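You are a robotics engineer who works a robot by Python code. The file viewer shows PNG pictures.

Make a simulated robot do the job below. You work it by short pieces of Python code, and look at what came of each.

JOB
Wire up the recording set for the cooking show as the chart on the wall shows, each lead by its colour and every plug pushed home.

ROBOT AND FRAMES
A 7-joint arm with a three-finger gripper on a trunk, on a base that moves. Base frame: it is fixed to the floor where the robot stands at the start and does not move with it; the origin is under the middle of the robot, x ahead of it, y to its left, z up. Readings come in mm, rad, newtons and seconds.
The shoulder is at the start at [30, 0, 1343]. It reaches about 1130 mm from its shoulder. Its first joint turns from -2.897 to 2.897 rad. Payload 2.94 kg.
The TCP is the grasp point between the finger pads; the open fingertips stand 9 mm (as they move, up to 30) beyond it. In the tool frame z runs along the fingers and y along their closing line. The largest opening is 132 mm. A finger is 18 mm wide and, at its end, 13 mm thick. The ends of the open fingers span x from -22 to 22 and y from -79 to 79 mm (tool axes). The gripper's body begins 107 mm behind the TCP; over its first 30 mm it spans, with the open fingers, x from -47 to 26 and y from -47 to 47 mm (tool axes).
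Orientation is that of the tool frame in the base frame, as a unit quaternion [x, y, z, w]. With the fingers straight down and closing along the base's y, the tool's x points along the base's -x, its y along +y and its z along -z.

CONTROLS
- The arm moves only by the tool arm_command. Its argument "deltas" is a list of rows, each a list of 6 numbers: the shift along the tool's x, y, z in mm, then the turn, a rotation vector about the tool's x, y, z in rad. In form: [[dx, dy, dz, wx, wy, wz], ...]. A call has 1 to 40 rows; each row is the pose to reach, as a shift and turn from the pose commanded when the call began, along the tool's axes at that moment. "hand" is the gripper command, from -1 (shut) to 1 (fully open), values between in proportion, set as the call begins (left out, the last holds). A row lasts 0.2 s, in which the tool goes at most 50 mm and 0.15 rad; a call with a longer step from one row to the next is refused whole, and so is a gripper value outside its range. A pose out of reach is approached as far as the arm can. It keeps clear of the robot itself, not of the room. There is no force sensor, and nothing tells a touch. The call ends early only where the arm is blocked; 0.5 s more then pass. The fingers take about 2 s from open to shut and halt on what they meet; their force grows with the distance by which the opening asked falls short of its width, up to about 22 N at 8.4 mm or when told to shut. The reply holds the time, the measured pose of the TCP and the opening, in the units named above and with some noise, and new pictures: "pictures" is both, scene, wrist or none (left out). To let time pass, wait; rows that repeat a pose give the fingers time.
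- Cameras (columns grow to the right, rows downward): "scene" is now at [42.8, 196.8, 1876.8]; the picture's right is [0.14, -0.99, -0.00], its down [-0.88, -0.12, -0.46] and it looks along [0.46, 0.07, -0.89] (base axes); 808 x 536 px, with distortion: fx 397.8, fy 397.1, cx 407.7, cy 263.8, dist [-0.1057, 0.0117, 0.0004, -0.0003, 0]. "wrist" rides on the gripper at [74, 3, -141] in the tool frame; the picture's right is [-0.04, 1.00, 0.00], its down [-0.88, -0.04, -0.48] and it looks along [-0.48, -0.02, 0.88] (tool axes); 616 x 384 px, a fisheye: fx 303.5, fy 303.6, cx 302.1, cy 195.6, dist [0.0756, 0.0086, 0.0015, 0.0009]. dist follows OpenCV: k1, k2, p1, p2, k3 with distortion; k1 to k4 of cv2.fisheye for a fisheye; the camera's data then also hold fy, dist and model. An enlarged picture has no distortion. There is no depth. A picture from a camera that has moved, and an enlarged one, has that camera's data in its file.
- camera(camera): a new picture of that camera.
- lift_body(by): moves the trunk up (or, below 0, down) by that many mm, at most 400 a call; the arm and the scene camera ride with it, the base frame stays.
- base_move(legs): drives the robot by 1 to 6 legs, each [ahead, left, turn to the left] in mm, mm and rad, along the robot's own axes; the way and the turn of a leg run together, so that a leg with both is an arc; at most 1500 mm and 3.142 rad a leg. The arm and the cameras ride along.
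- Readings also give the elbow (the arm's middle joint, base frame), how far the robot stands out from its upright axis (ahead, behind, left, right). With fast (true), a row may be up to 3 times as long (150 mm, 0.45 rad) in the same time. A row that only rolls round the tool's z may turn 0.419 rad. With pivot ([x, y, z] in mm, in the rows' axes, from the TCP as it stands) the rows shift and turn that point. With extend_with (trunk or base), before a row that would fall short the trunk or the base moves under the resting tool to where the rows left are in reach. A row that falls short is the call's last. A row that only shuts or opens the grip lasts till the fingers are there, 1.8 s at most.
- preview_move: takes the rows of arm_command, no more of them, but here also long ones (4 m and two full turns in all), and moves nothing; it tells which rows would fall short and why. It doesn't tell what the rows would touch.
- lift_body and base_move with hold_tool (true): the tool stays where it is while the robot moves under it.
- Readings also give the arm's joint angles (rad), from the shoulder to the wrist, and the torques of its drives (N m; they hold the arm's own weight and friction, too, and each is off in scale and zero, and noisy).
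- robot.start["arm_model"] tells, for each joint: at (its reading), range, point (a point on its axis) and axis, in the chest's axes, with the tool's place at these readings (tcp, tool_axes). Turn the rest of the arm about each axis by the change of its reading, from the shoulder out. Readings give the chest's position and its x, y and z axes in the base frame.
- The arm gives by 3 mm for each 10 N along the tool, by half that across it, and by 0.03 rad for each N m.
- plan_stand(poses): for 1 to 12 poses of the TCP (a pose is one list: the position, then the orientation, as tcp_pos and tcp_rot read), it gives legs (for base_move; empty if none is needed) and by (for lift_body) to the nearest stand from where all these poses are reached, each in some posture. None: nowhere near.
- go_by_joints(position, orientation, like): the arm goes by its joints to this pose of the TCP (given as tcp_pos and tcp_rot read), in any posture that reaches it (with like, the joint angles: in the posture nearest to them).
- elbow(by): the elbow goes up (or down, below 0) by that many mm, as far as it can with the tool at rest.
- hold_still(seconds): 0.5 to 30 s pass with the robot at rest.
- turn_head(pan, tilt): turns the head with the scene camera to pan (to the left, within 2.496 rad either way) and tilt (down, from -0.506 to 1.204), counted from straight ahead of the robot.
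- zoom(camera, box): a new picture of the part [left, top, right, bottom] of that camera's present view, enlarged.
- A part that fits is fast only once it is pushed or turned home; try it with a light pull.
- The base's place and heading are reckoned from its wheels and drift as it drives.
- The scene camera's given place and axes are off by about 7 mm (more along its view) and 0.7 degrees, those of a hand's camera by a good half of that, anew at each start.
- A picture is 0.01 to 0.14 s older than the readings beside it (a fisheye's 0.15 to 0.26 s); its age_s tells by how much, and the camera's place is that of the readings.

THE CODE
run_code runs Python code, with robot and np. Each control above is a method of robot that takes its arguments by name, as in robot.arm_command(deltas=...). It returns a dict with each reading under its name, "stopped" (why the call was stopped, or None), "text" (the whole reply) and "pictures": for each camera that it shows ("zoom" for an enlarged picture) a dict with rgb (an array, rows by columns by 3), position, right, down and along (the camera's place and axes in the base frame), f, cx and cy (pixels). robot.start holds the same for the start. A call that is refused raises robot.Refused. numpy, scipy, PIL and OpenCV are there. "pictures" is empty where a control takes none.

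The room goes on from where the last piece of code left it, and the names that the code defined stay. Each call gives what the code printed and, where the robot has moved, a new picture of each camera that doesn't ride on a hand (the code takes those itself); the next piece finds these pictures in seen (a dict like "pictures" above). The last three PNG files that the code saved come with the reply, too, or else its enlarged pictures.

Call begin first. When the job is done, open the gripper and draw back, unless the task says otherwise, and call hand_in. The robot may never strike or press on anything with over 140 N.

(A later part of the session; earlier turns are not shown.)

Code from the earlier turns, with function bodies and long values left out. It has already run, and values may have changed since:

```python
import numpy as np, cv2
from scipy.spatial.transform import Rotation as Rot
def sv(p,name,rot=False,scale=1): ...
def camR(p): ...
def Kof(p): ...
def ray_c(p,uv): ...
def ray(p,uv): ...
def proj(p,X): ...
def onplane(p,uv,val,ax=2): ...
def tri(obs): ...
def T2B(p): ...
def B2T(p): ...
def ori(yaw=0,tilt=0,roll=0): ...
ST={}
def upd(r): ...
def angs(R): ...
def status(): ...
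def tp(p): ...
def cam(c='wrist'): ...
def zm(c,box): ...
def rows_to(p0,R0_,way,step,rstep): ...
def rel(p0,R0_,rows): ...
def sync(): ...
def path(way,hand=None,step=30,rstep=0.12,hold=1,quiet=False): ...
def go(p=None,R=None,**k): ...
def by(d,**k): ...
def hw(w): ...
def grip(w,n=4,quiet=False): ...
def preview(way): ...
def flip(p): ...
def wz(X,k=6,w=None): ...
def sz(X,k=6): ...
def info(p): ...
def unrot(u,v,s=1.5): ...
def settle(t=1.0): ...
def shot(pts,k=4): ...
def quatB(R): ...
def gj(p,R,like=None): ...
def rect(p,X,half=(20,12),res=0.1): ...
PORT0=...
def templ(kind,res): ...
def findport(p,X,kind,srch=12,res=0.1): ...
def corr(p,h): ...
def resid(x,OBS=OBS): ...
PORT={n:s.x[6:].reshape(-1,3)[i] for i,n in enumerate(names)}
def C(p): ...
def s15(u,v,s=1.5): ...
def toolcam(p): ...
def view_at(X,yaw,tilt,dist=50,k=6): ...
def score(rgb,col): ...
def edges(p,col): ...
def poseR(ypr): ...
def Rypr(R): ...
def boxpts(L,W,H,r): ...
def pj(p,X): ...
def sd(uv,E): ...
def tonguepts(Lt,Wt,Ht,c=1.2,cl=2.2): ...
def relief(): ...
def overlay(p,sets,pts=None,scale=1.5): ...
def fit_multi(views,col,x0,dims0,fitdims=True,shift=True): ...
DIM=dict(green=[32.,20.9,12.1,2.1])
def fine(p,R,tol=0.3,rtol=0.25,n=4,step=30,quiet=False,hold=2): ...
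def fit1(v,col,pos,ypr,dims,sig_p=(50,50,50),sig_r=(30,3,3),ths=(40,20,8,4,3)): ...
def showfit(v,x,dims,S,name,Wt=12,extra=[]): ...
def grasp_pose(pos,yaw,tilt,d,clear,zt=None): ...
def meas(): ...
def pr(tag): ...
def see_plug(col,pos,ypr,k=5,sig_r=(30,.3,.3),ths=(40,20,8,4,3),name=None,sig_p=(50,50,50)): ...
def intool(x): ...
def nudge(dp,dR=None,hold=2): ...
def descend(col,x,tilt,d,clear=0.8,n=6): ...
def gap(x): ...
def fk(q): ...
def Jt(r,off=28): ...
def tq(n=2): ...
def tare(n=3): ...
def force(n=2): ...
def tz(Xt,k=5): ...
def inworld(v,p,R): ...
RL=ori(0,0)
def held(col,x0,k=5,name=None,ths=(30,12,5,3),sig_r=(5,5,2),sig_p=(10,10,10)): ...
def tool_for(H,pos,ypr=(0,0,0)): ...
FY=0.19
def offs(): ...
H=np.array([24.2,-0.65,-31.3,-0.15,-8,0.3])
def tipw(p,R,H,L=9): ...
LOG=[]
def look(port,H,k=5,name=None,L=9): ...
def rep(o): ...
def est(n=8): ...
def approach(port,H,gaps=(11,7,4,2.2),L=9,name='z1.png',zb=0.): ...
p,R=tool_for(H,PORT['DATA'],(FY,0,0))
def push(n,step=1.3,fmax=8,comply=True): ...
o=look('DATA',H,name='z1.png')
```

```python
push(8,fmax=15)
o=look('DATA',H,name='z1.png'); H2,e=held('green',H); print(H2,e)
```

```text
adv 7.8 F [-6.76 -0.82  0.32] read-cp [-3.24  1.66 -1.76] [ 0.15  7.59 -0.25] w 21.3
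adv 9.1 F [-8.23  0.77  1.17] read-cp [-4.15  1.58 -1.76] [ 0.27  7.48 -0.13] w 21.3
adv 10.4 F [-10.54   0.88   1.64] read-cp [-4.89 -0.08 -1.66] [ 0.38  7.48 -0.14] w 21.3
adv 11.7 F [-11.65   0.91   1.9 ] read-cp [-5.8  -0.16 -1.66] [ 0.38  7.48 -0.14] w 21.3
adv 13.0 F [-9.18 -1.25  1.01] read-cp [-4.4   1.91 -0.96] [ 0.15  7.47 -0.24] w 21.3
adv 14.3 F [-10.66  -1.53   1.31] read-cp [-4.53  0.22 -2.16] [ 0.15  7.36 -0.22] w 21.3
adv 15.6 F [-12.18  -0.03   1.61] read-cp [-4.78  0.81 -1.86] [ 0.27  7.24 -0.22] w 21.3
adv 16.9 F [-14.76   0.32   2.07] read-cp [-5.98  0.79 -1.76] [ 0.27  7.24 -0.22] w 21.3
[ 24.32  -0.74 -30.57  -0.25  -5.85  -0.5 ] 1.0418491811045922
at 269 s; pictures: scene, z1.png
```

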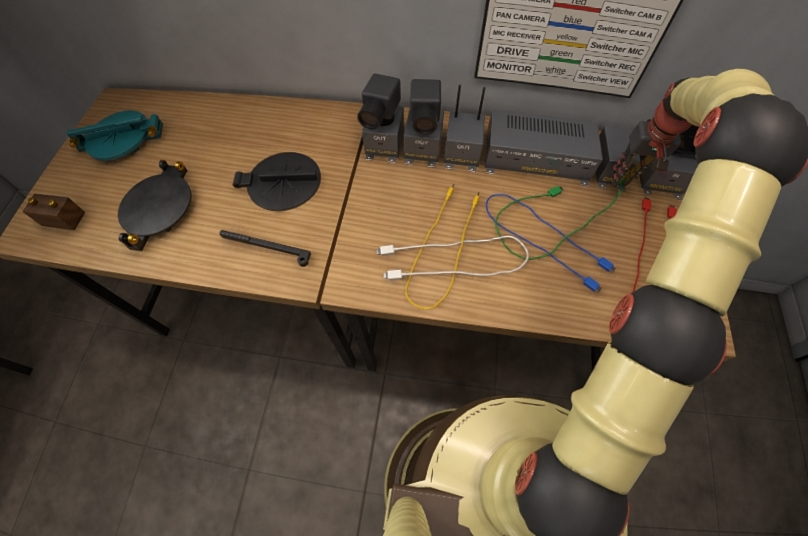

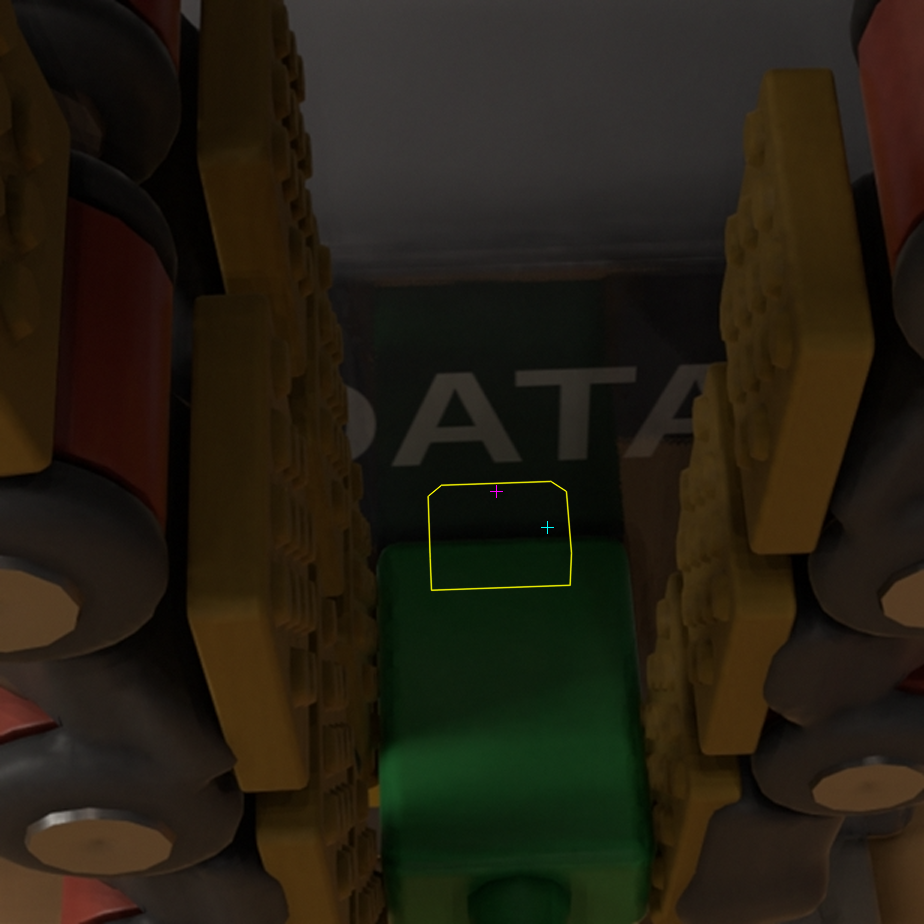

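```python
push(2,fmax=19)
def unload():
    for i in range(6):
        F=force(1)
        if np.linalg.norm(F)<1.8: break
        nudge(np.clip(F*[.36,.25,.25],-5,5))
    print('unloaded',F,'adv %.1f'%(ST['cp'][0]-ST['u0']))
unload()
look('DATA',H,name='z1.png')
grip(30,n=3)
by([-8,0,45],step=10,hold=1)
go([770,-250,960],ori(-40,10),hand=hw(70),hold=2); settle(.5)
z=wz(PORT['DATA']+[-10,0,0],6); sv(z,'z2.png',scale=1.5)
```

```text
adv 18.2 F [-17.48   0.09   2.97] read-cp [-6.99  0.73 -2.26] [ 0.16  7.14 -0.09] w 21.3
adv 19.5 F [-20.6   -0.03   2.36] read-cp [-7.77  1.23 -1.61] [ 0.16  6.8  -0.05] w 21.3
unloaded [-0.8   0.35 -1.19] adv 11.6
p [ 837.44 -290.37  916.1 ] yaw,tilt,roll [0.41 8.2  0.01] w 30.5 q [0.344, 0.93, -0.084, 1.337, 0.068, 0.817, -0.394] stop None t 276.2
p [ 830.37 -291.8   960.2 ] yaw,tilt,roll [ 0.29  8.19 -0.09] w 30.5 q [0.349, 0.867, -0.094, 1.356, 0.065, 0.873, -0.394] stop None t 277.7
p [ 769.59 -247.99  956.2 ] yaw,tilt,roll [-40.01   9.77   0.17] w 70.3 q [0.278, 0.682, -0.016, 1.609, -0.103, 0.702, 0.49] stop None t 279.5
at 280 s; pictures: scene, z1.png, z2.png
```

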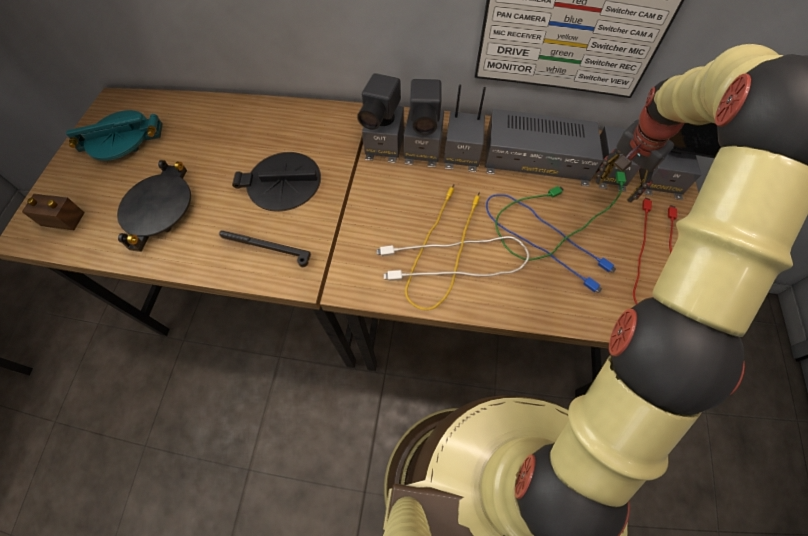

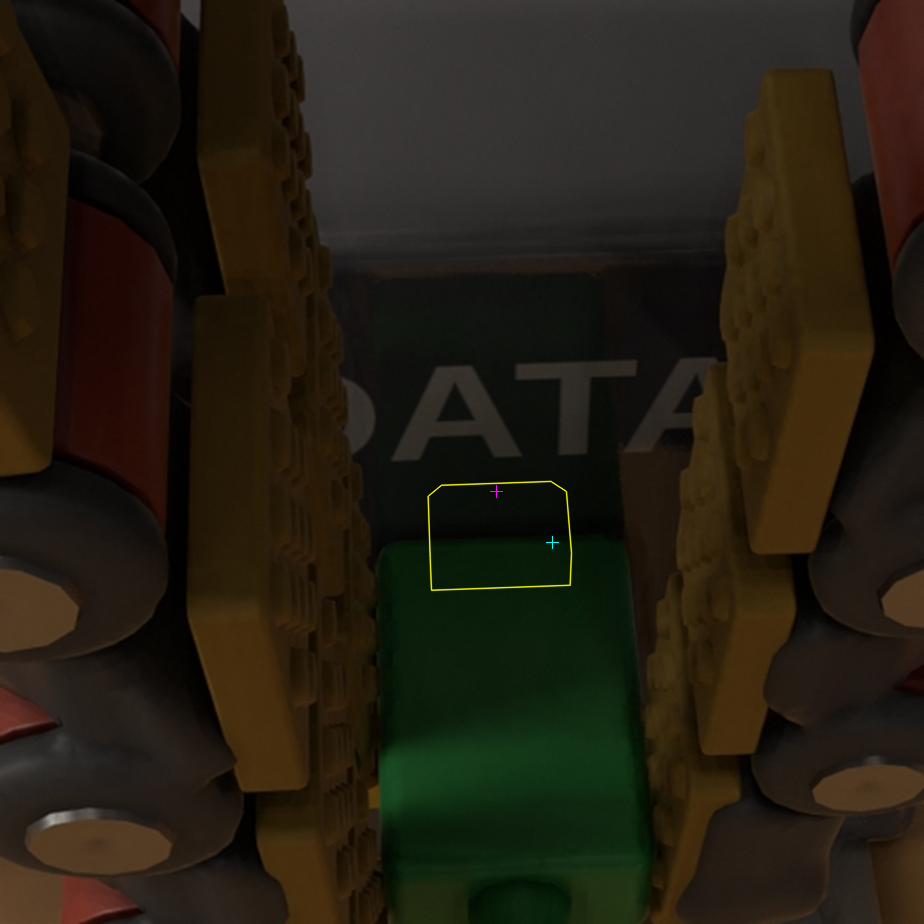

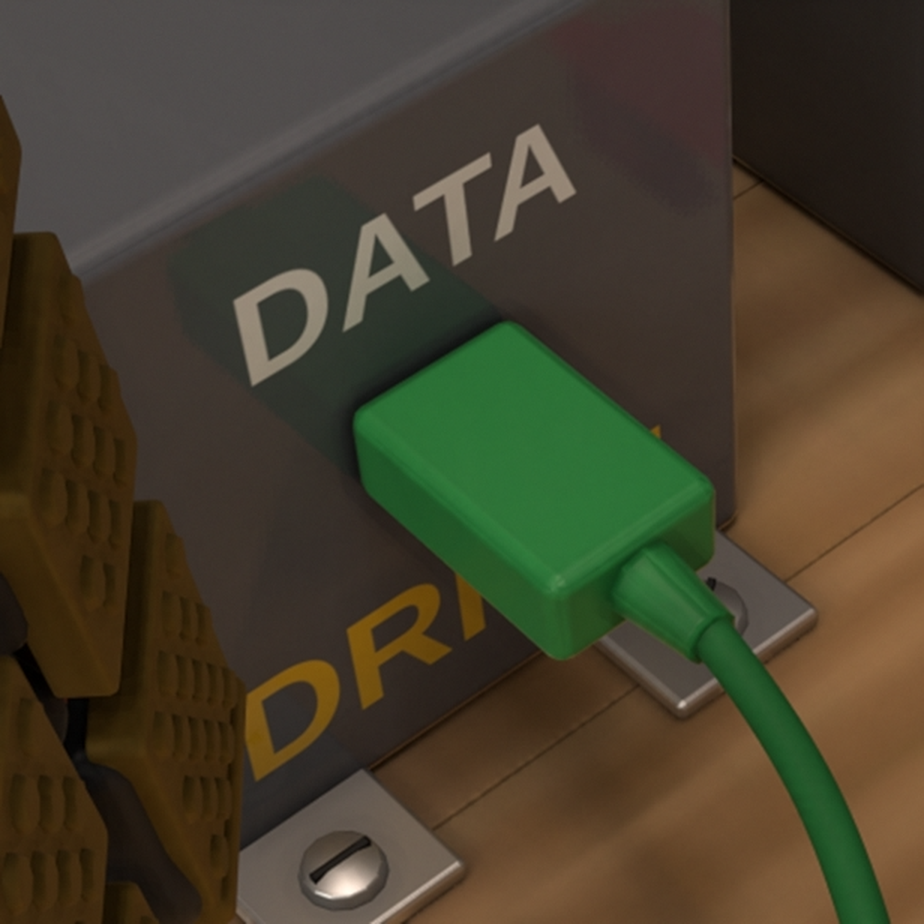

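```python
LT=31.0
def seew(col,x,k=5,ths=(40,20,8,4,3),name='z1.png',sig_r=(30,.3,.3),sig_p=(50,50,1.5)):
    "fit of a plug lying on the table; returns pose, and the tool pose by the same picture"
    X=ST['R'].T@(np.array(x[:3])+poseR(x[3:])@[-12,0,0]-ST['p']); v=tz(X,k); q=inworld(v,v['wp'],v['wR'])
    xx,e,S=fit1(q,col,x[:3],x[3:],DIM[col],sig_r=sig_r,ths=ths,sig_p=sig_p)
    if name: showfit(q,xx,DIM[col],S,name,Wt=12 if col=='green' else 14)
    ST['wp'],ST['wR'],ST['q']=v['wp'],v['wR'],q
    return xx,e
def aim(p,R,**k):
    "go to the true pose p,R, allowing for the present offset of command from reading"
    return go(np.array(p)+ST['cp']-ST['p'],R@ST['R'].T@ST['cR'],**k)
def need(x,col,tilt,d,clear):
    p,R=grasp_pose(x[:3],x[3],tilt,d,clear,zt=x[2]-DIM[col][2]/2); return p-ST['wp'],R@ST['wR'].T
def land(col,x,tilt=8,d=24.3,w=30):
    for cl in (14,5):
        dp,dR=need(x,col,tilt,d,cl); nudge(dp,dR if np.degrees(Rot.from_matrix(dR).magnitude())>0.35 else None); x,e=seew(col,np.r_[x[:4],0,0],ths=(15,6,3))
        print(' need',poseR([x[3],0,0]).T@need(x,col,tilt,d,0)[0],'e %.2f'%e,'yaw',x[3].round(1),angs(ST['wR']))
        if cl==14: grip(w+2,n=2,quiet=True)
    tare(3)
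    for i in range(9):
        dp,dR=need(x,col,tilt,d,0); g=-dp[2]; dp[2]=-1.3 if g<2.5 else -(g-1.5); dp[:2]*=.7
        nudge(dp); F=force(1); x,e=seew(col,np.r_[x[:4],0,0],ths=(15,6,3)); l=poseR([x[3],0,0]).T@need(x,col,tilt,d,0)[0]; print(' need',l,'F',F)
        if F[2]>1.2 or l[2]>-0.35: break
    return x
def relpose(x):
    "plug pose in the upright tool frame, by the last picture"
    M=RL@ST['wR'].T; return np.r_[M@(x[:3]-ST['wp']),Rypr(M@poseR(x[3:]))]
S=cam('scene'); g1=onplane(S,(556,191),850); print(g1)
go([770,-110,950],ori(-40,8),hand=hw(60),hold=2); settle(.5)
w=flip(cam()); sv(w,'w.png',scale=1.5)
```

```text
[ 807.49 -136.58  850.  ]
p [ 769.28 -110.49  947.9 ] yaw,tilt,roll [-39.85   8.01   0.08] w 60.3 q [0.072, 0.641, 0.024, 1.653, -0.122, 0.707, 0.712] stop None t 282.2
at 283 s; pictures: scene, w.png
```

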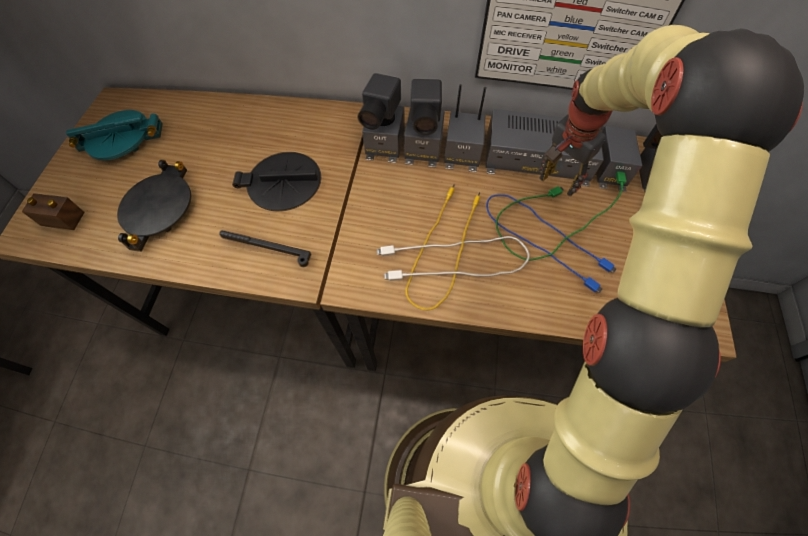

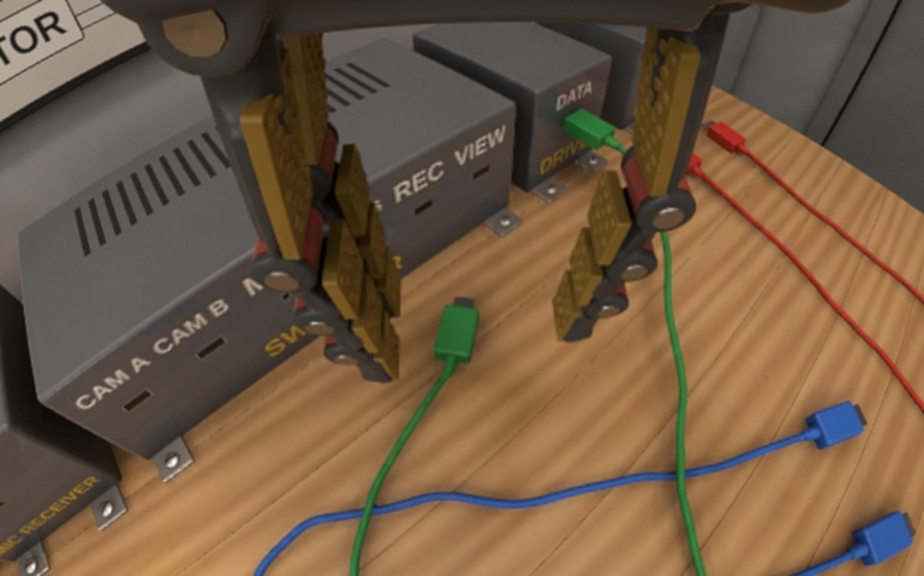

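```python
def guess(w,front,rear,s=1.5,z=851):
    q=C(w); a=onplane(q,s15(*front,s),z); b=onplane(q,s15(*rear,s),z); d=a-b
    return np.array([a[0],a[1],845,np.degrees(np.arctan2(d[1],d[0])),0,0])
x=guess(w,(461,305),(453,355)); print(x)
x,e=seew('green',x); print(x,e)
p,R=grasp_pose(x[:3],x[3],8,24.3,35); aim(p,R,hand=hw(36),hold=3); settle(.5)
x,e=seew('green',np.r_[x[:4],0,0]); print(x,e)
x=land('green',x)
```

```text
[ 817.83 -143.58  845.    -49.46    0.      0.  ]
[ 818.64 -144.18  844.8   -52.7     0.06    0.05] 0.5559952175091577
p [ 800.94 -119.73  909.1 ] yaw,tilt,roll [-52.95   7.83  -0.03] w 36.5 q [0.075, 0.764, 0.026, 1.525, -0.15, 0.735, 0.953] stop None t 284.0
[ 818.83 -142.57  844.48  -52.72    0.02   -0.01] 0.3137709313901061
 need [ -0.34  -0.68 -14.23] e 0.40 yaw -52.7 [-52.77   7.89  -0.04]
 need [ 0.05 -0.22 -4.83] e 0.54 yaw -52.7 [-52.87   7.88  -0.12]
 need [-0.54 -0.21 -0.71] F [ 0.07 -0.03 -0.14]
 need [0.27 0.38 0.51] F [-0.01 -0.3   1.25]
at 292 s; pictures: scene, z1.png
```

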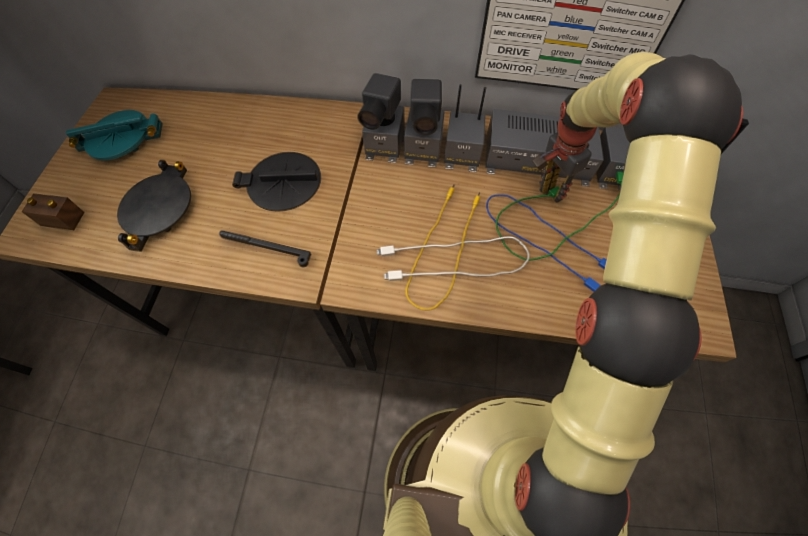

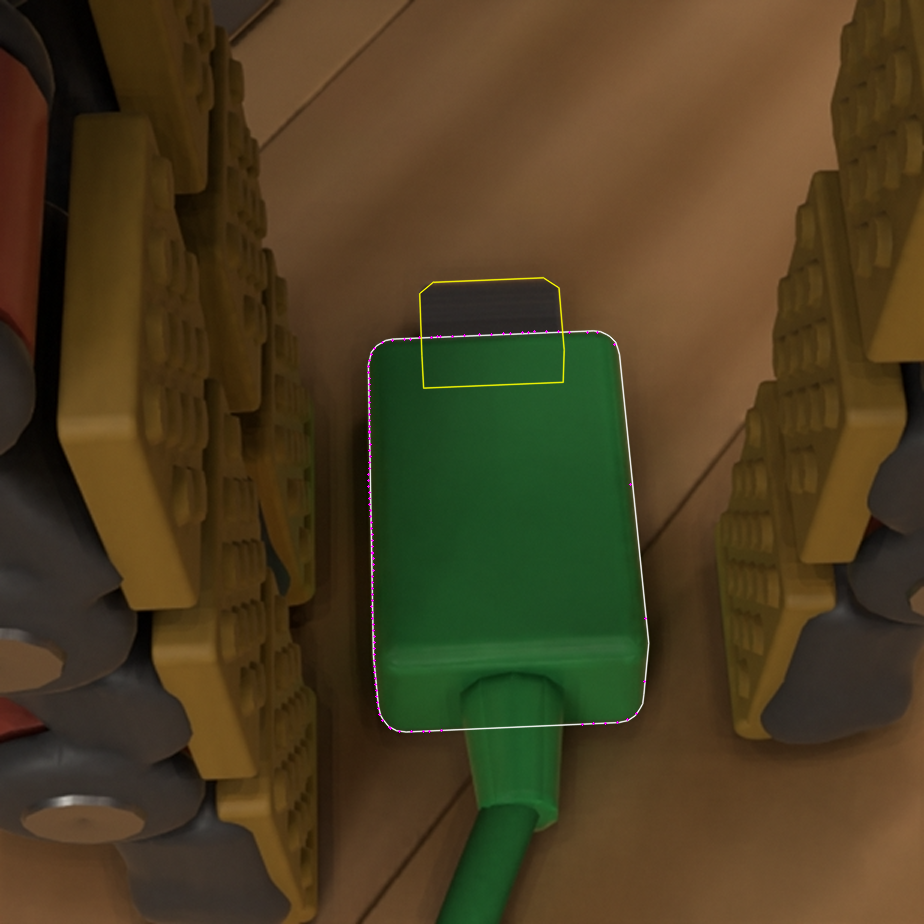

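```python
def take(col,x,up=35):
    H0=relpose(x); print('before',H0)
    grip(0,n=5,quiet=True); by([0,0,up],step=8,hold=2); settle(.5)
    H0[1]=-0.6
    H1,e=held(col,H0,name='z2.png'); print('free fit',H1,e)
    H,e=held(col,H0,sig_r=(2,.15,.3)); print('tied fit',H,e)
    return H
def bring(port,H,via=[],gap=16,L=9,step=15):
    p,R=tool_for(H,PORT[port]+[-L-gap,0,0],(FY,0,0)); o=ST['cp']-ST['p']; dR=ST['R'].T@ST['cR']
    way=[tool_for(H,a,b) for a,b in via]+[(p,R)]
    path([(a+o,b@dR) for a,b in way],step=step,hold=2); settle(.5)
    LOG.clear(); ob=look(port,H,L=L,name='z1.png'); dR=R@ob['Rw'].T; print('rot err',np.degrees(Rot.from_matrix(dR).as_rotvec()),est(),ob['s'])
    if np.degrees(Rot.from_matrix(dR).magnitude())>0.3: nudge(np.zeros(3),dR); look(port,H,L=L,name='z1.png')
H=take('green',x)
bring('REC',H,via=[([812,-150,889],(-25,0,0))])
H2,e=held('green',H,sig_r=(2,.15,.3),name='z2.png'); print(H2,e)
```

```text
before [ 24.93   0.5  -30.87   0.15  -7.72   0.21]
p [ 800.09 -118.93  907.5 ] yaw,tilt,roll [-52.85   7.66  -0.22] w 21.2 q [0.073, 0.757, 0.037, 1.522, -0.152, 0.737, 0.955] stop None t 295.8
free fit [ 25.65  -0.72 -31.9   -0.27  -7.03  -0.15] 0.8048238872423251
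tied fit [ 25.53  -0.7  -31.89  -0.3   -7.69   0.13] 0.8480335085881019
p [ 809.4  -157.08  916.8 ] yaw,tilt,roll [ 0.63  7.96 -0.09] w 21.2 q [0.171, 0.745, 0.045, 1.506, 0.038, 0.703, -0.211] stop None t 299.0
rot err [-0.09  0.23 -0.14] [15.48  1.47 -0.36] 0.9276324510574341
[ 25.63  -0.76 -31.99  -0.59  -7.67   0.2 ] 0.7233887737241941
at 299 s; pictures: scene, z1.png, z2.png
```

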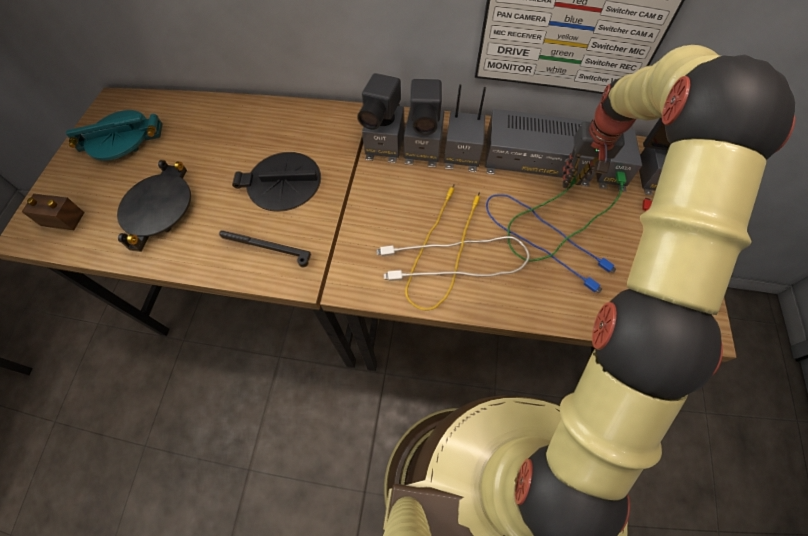

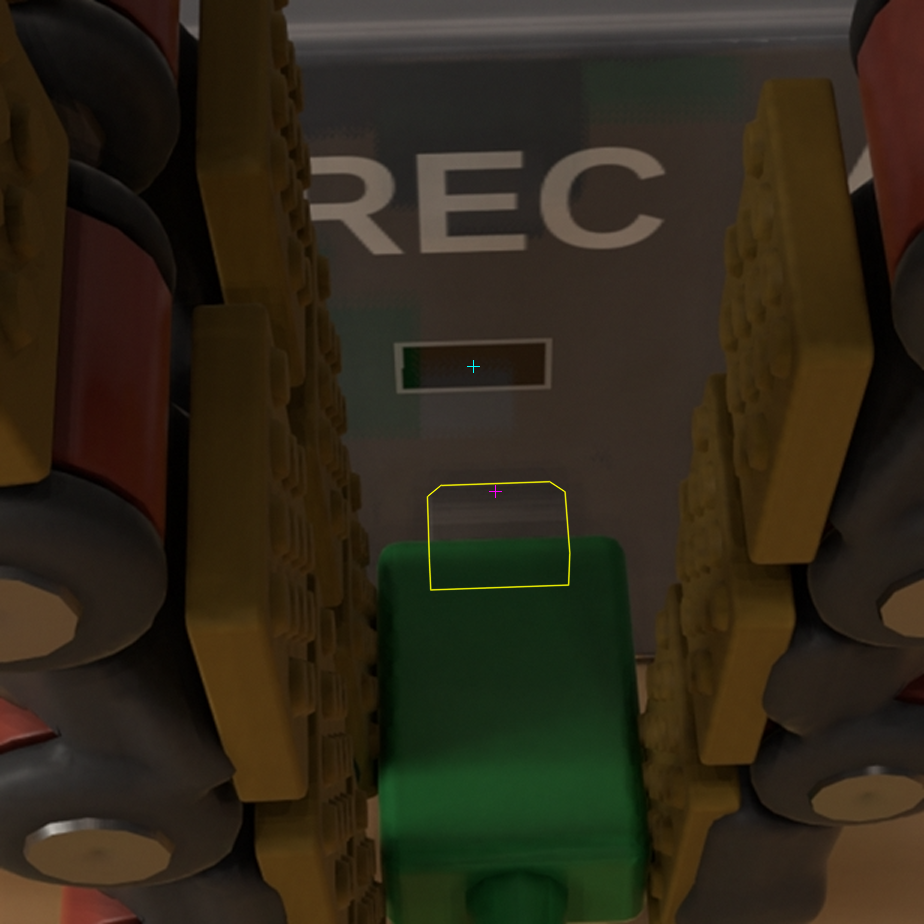

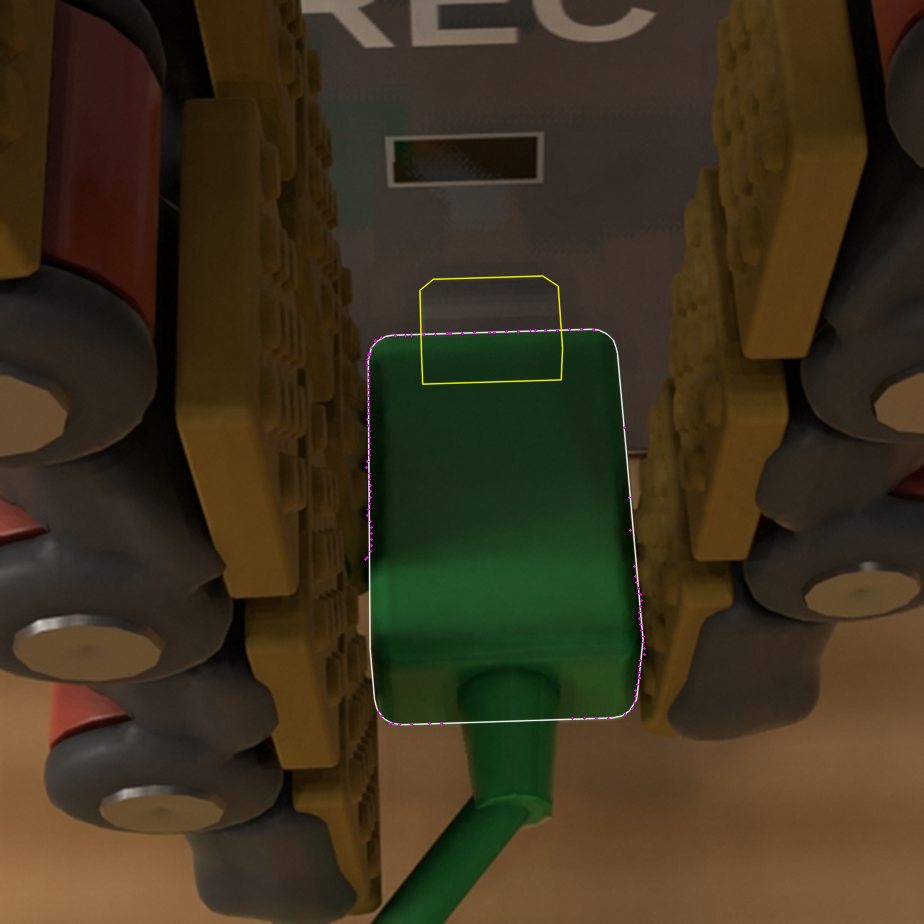

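```python
approach('REC',H,gaps=(13,10,7,4,2.2))
ST['u0']=ST['cp'][0]; ST['F']=np.zeros(3); ST['g0']=est()[0]
push(5,fmax=7)
o=look('REC',H,name='z1.png')
```

```text
gap,left,up [12.81 -0.02  0.09] s 0.93 [ 0.64  7.96 -0.09]
gap,left,up [10.72 -0.14  0.93] s 0.90 [ 0.61  7.94 -0.15]
gap,left,up [ 6.83 -0.54 -0.57] s 0.87 [ 0.63  7.91 -0.09]
gap,left,up [4.03 0.4  0.5 ] s 0.84 [ 0.61  7.93 -0.11]
gap,left,up [ 2.48  0.36 -0.23] s 0.71 [ 0.62  7.93 -0.05]
adv 1.3 F [-0.11 -0.02 -0.06] read-cp [-1.1   0.22 -1.67] [ 0.63  7.96 -0.09] w 21.2
adv 2.6 F [-0.07 -0.01 -0.33] read-cp [-0.7   0.46 -2.47] [ 0.63  7.96 -0.09] w 21.2
adv 3.9 F [-1.31 -0.15 -1.54] read-cp [-0.51 -0.68 -3.17] [ 0.63  7.84 -0.08] w 21.2
adv 5.2 F [-2.7   0.09 -1.42] read-cp [-1.41 -0.25 -1.37] [ 0.63  7.73 -0.07] w 21.2
adv 6.5 F [-4.59  0.05 -0.92] read-cp [-1.46 -0.12 -1.67] [ 0.63  7.73 -0.07] w 21.2
at 312 s; pictures: scene, z1.png
```

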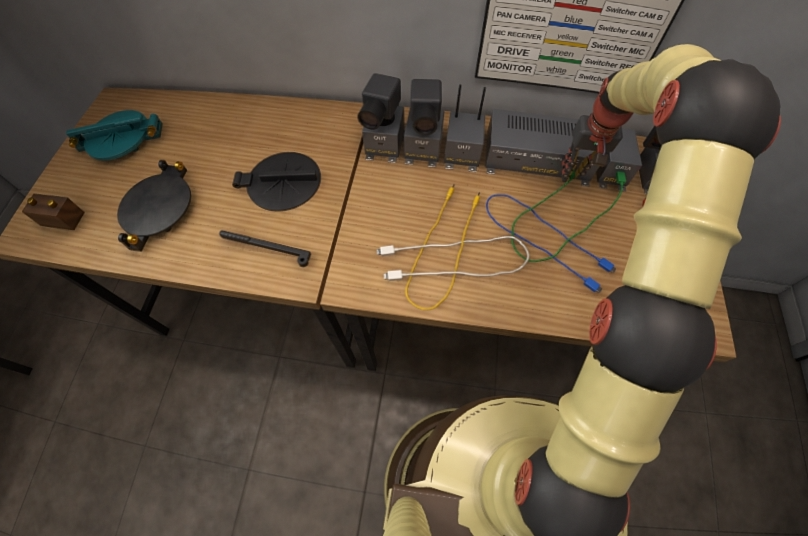

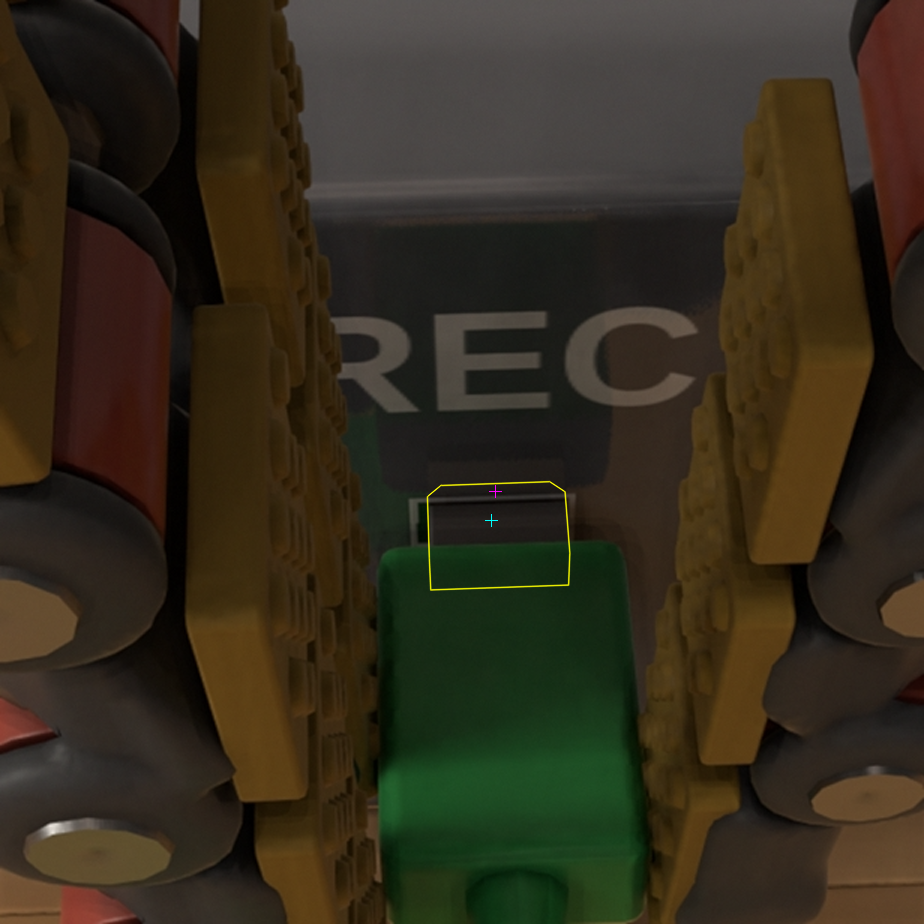

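```python
push(12,fmax=18)
unload()
a=look('REC',H)
nudge(np.array([-1.5,0,0])); print('light pull',force(1)); b=look('REC',H,name='z1.png')
unload()
grip(30,n=3)
by([-8,0,45],step=10,hold=1)
go([770,-110,960],ori(-40,10),hand=hw(70),hold=2); settle(.5)
z=wz(PORT['REC']+[-10,0,0],6); sv(z,'z2.png',scale=1.5)
```

```text
adv 7.8 F [-6.09  0.16 -0.86] read-cp [-2.32 -0.01 -1.57] [ 0.62  7.6  -0.17] w 21.2
adv 9.1 F [-7.38  0.21 -1.1 ] read-cp [-2.68  1.02 -1.67] [ 0.61  7.59 -0.16] w 21.2
adv 10.4 F [-10.76   1.03  -0.52] read-cp [-3.75  1.17 -1.27] [ 0.73  7.27 -0.02] w 21.2
adv 11.7 F [-12.15   1.35  -0.3 ] read-cp [-4.66  1.08 -1.17] [ 0.73  7.14 -0.12] w 21.2
adv 13.0 F [-9.36 -0.27  1.22] read-cp [-2.35 -0.21 -2.07] [ 0.61  7.48 -0.15] w 21.2
adv 14.3 F [-9.35 -0.2  -0.31] read-cp [-3.55 -0.23 -1.97] [ 0.61  7.37 -0.14] w 21.2
adv 15.6 F [-10.87  -0.51   0.12] read-cp [-4.37  1.51 -1.27] [ 0.61  7.25 -0.13] w 21.2
adv 16.9 F [-13.11  -0.3    2.65] read-cp [-5.67  1.51 -1.27] [ 0.61  7.25 -0.13] w 21.2
adv 18.2 F [-19.08   1.23   0.14] read-cp [-6.48  1.4  -2.17] [0.74 6.81 0.03] w 21.2
unloaded [-1.28  0.46  1.68] adv 11.7
light pull [ 6.45 -1.07 -1.23]
unloaded [-0.17  0.44 -1.33] adv 12.5
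p [ 835.86 -153.51  917.  ] yaw,tilt,roll [ 0.63  7.73 -0.07] w 30.5 q [0.162, 0.803, 0.03, 1.415, 0.035, 0.752, -0.201] stop None t 335.4
p [ 827.9  -154.85  961.7 ] yaw,tilt,roll [ 0.74  7.73 -0.07] w 30.5 q [0.164, 0.738, 0.017, 1.436, 0.033, 0.81, -0.199] stop None t 337.0
p [ 769.87 -109.19  957.7 ] yaw,tilt,roll [-39.9    9.77   0.16] w 70.4 q [0.063, 0.586, 0.091, 1.632, -0.152, 0.693, 0.742] stop None t 339.0
at 339 s; pictures: scene, z1.png, z2.png
```

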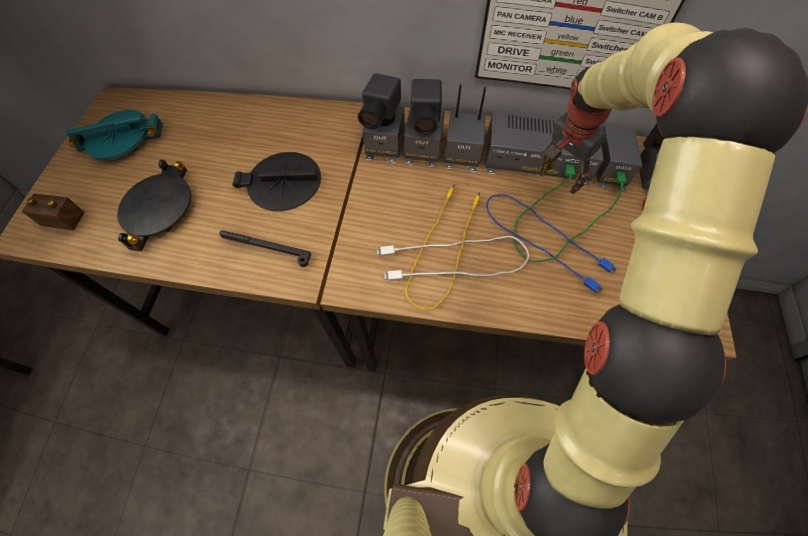

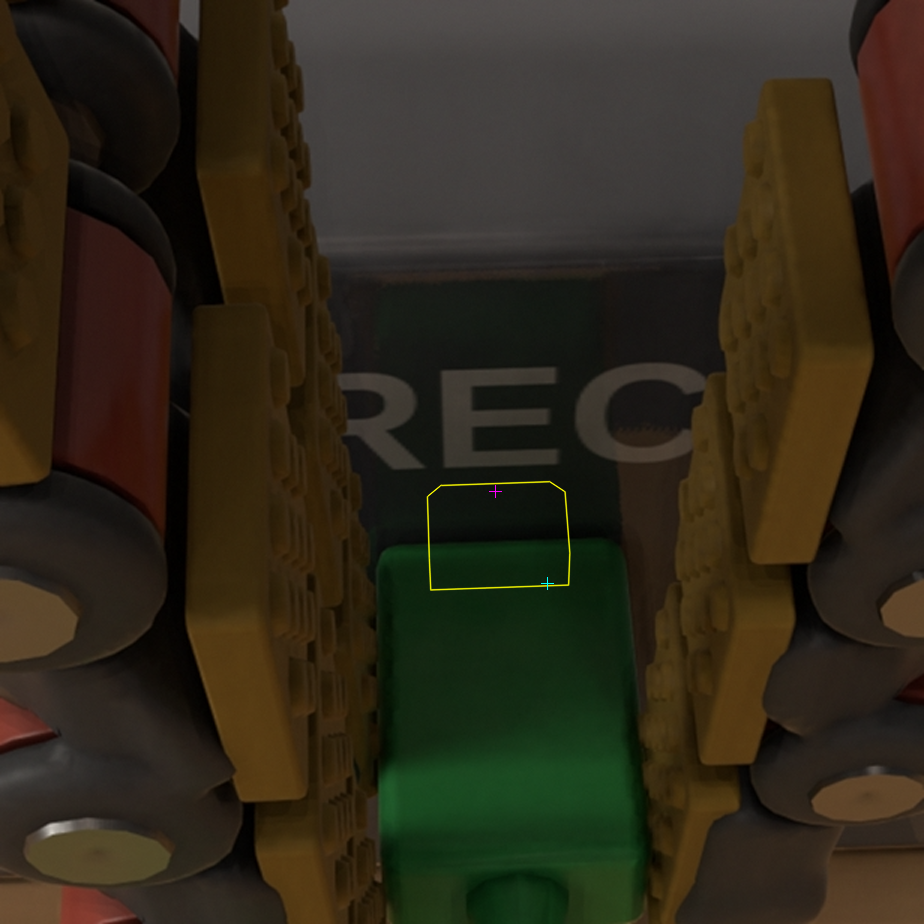

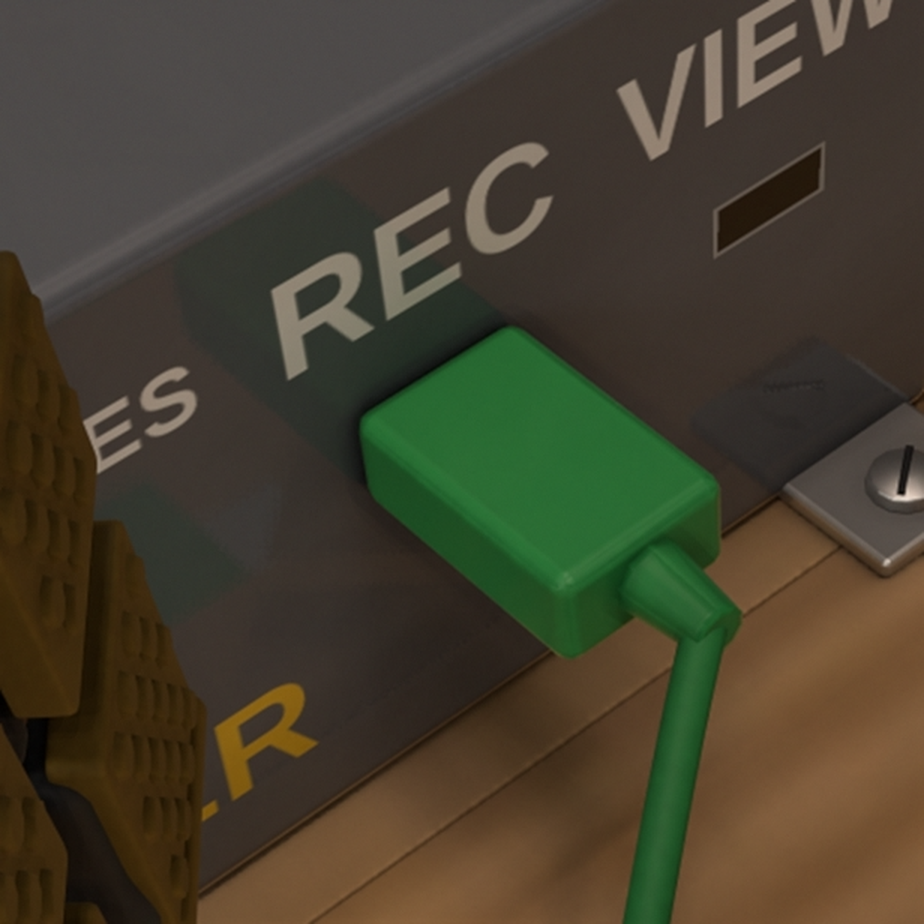

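```python
def view_t(X,yaw,tilt,dist=80,k=6):
    R=ori(yaw,tilt); ax=R@np.array([-0.46,-0.02,0.888]); p=np.array(X)-ax*dist
    aim(p,R,hold=2); settle(.5); v=tz(ST['R'].T@(np.array(X)-ST['p']),k); return inworld(v,v['wp'],v['wR'])
go([730,0,980],ori(0,8),hold=0,quiet=True)
Y1=np.array([765,138,845.]); 
YV=[view_t(Y1,-10,5),view_t(Y1,-10,25),view_t(Y1,50,15)]
for i,z in enumerate(YV): sv(z,f'z{i+1}.png',scale=1.5)
```

```text
p [722.34 149.1  915.  ] yaw,tilt,roll [-9.74  4.93  0.01] w 70.4 q [-0.311, 0.606, 0.148, 1.63, -0.065, 0.675, 0.529] stop None t 343.1
p [703.43 151.57 893.5 ] yaw,tilt,roll [-10.48  25.07   0.07] w 70.4 q [-0.408, 0.393, 0.424, 1.766, -0.923, 0.298, 1.447] stop None t 345.0
p [729.75  97.04 904.6 ] yaw,tilt,roll [50.07 15.26 -0.09] w 70.4 q [-0.141, 0.623, 0.045, 1.826, 0.398, 0.475, -1.075] stop None t 348.1
at 349 s; pictures: scene, z1.png, z2.png, z3.png
```

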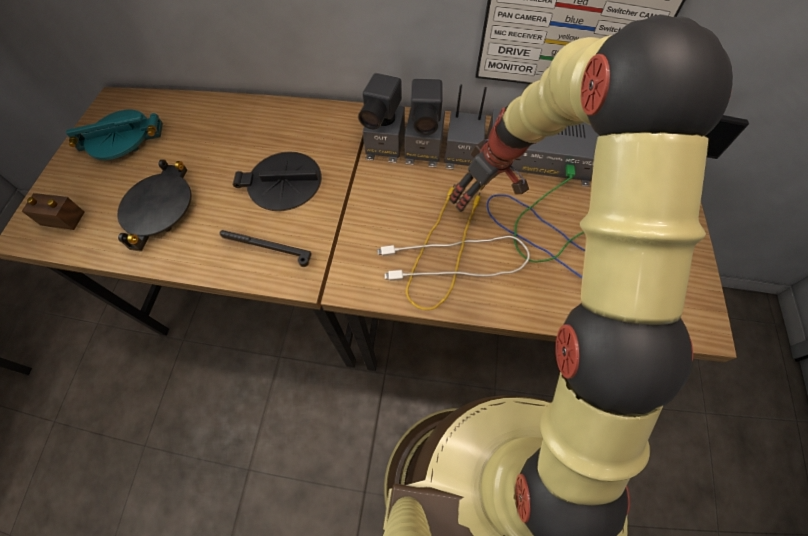

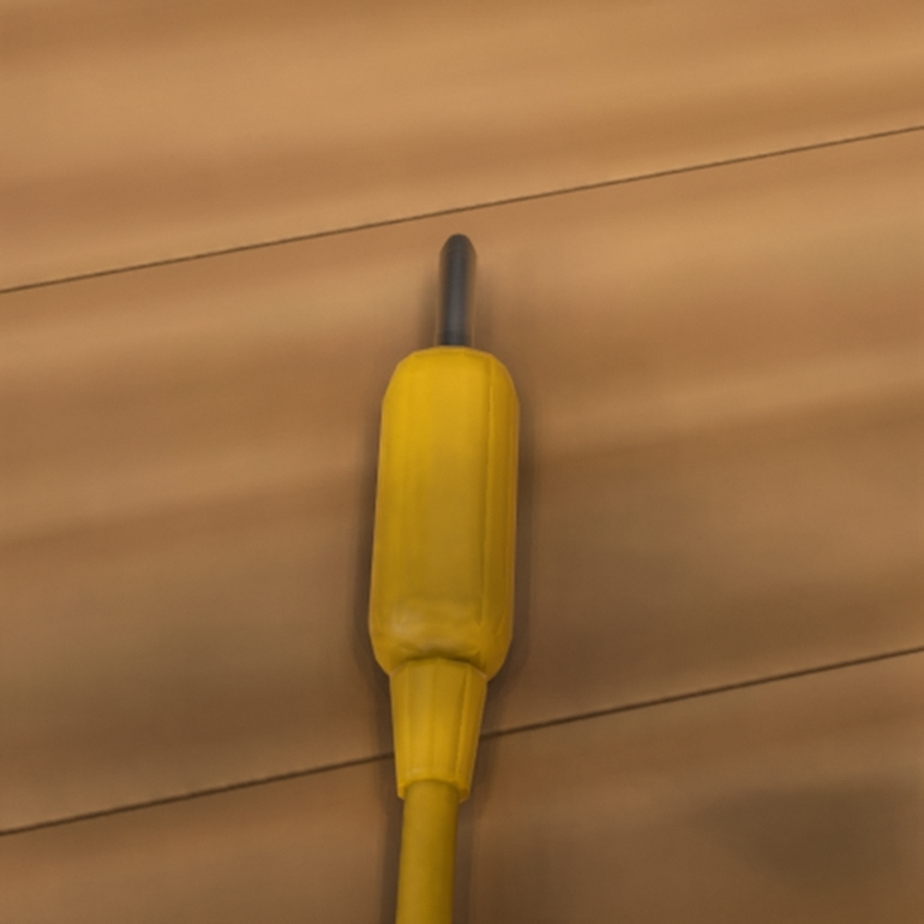

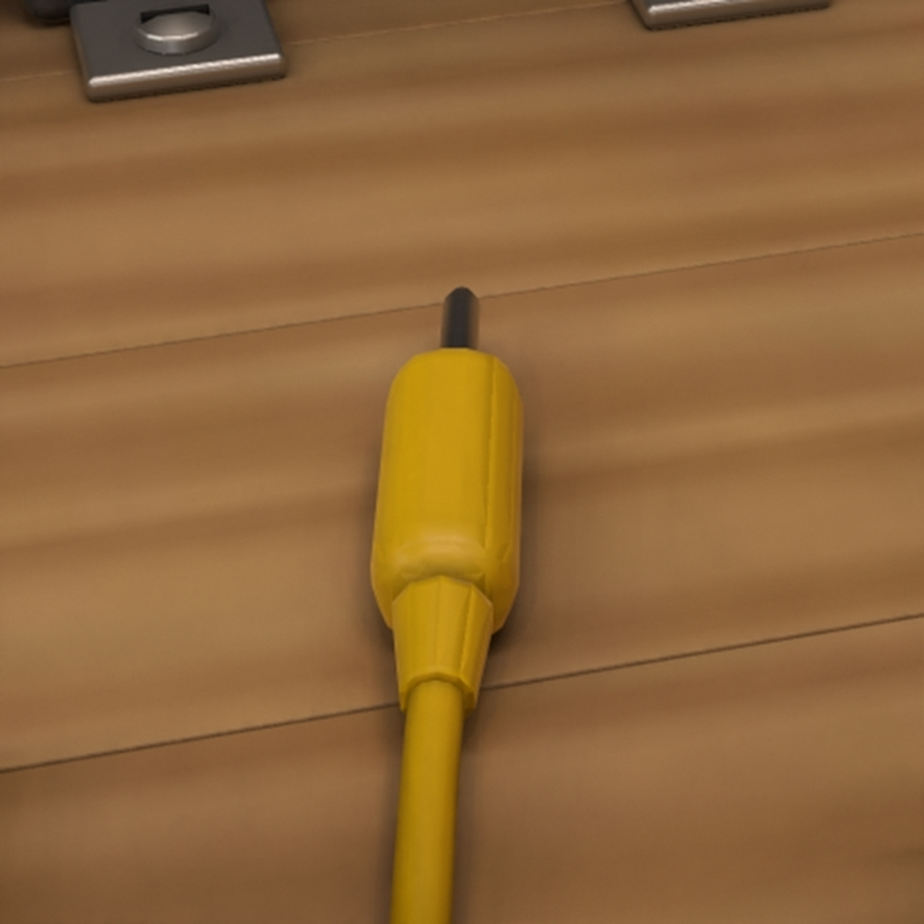

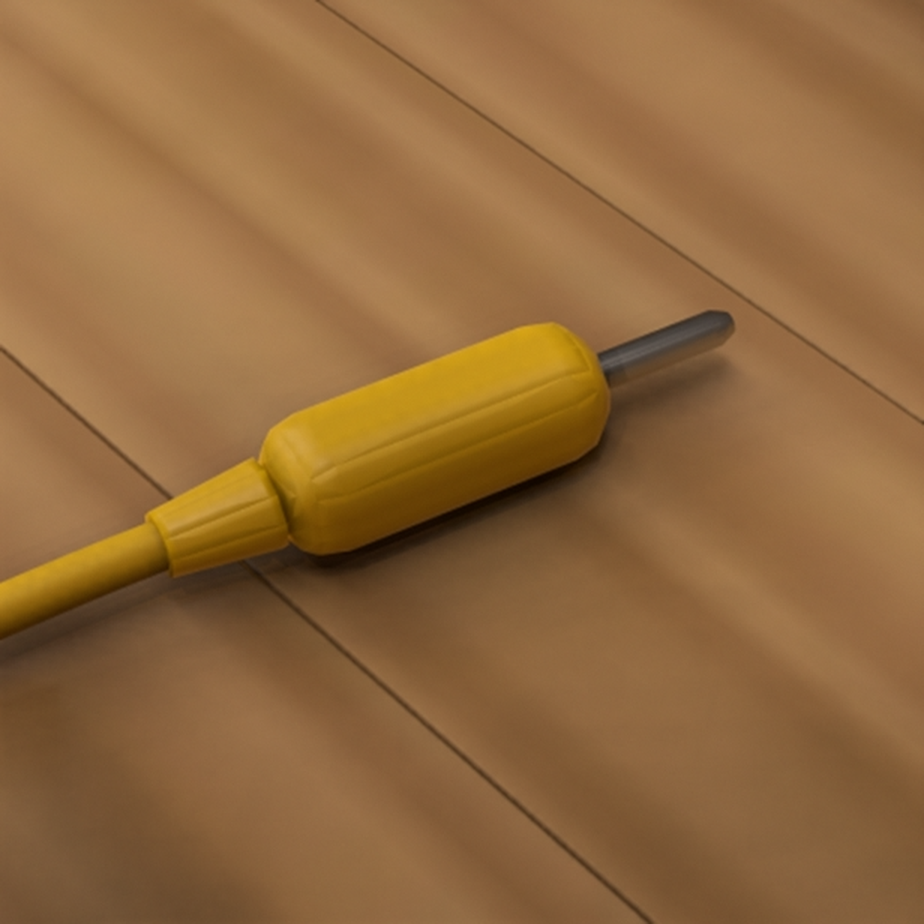

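```python
im=YV[0]['rgb']
for n,(a,b) in dict(mid=(450,480),left=(385,480),right=(512,480),tabl=(360,480),tabr=(535,480),tab=(700,300),front=(455,355)).items(): print(n,im[int(b/1.5),int(a/1.5)])
_score=score
def score(rgb,col):
    if col=='yellow':
        a=cv2.GaussianBlur(rgb.astype(np.float32),(0,0),0.7); R,G,B=a[...,0],a[...,1],a[...,2]; return (0.42*G-B)/(R+G+B+15)
    return _score(rgb,col)
a=onplane(YV[0],s15(455,362),847); print(a)
x,e,sel=fit_multi(YV,'yellow',[a[0],a[1],845,-13],[32,12,12,4]); print(x,e)
R=poseR([x[3],0,0])
def pinpts(L=14,r=1.75): return np.array([[xx,rr*np.cos(t),rr*np.sin(t)] for xx,rr in((0,r),(L-2,r),(L,r*.4)) for t in np.linspace(0,6.283,13)])
for i,v in enumerate(YV):
    v2=dict(v); v2['cx']+=x[8+2*i]; v2['cy']+=x[9+2*i]
    sv(overlay(v2,[(boxpts(*x[4:8])@R.T+x[:3],(255,255,255)),(pinpts()@R.T+x[:3],(0,255,255))],sel[i]),f'z{i+1}.png')
```

```text
mid [178 133  26]
left [179 131  18]
right [148 100  18]
tabl [129  90  54]
tabr [103  70  37]
tab [173 125  77]
front [191 141  13]
[775.88 139.35 847.  ]
[784.49 137.61 840.38 -14.78  32.72  12.3   14.53   5.37  -0.69  29.14  -8.85   5.04 -53.48   0.93] 0.9730890429783281
at 349 s; pictures: z1.png, z2.png, z3.png
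```

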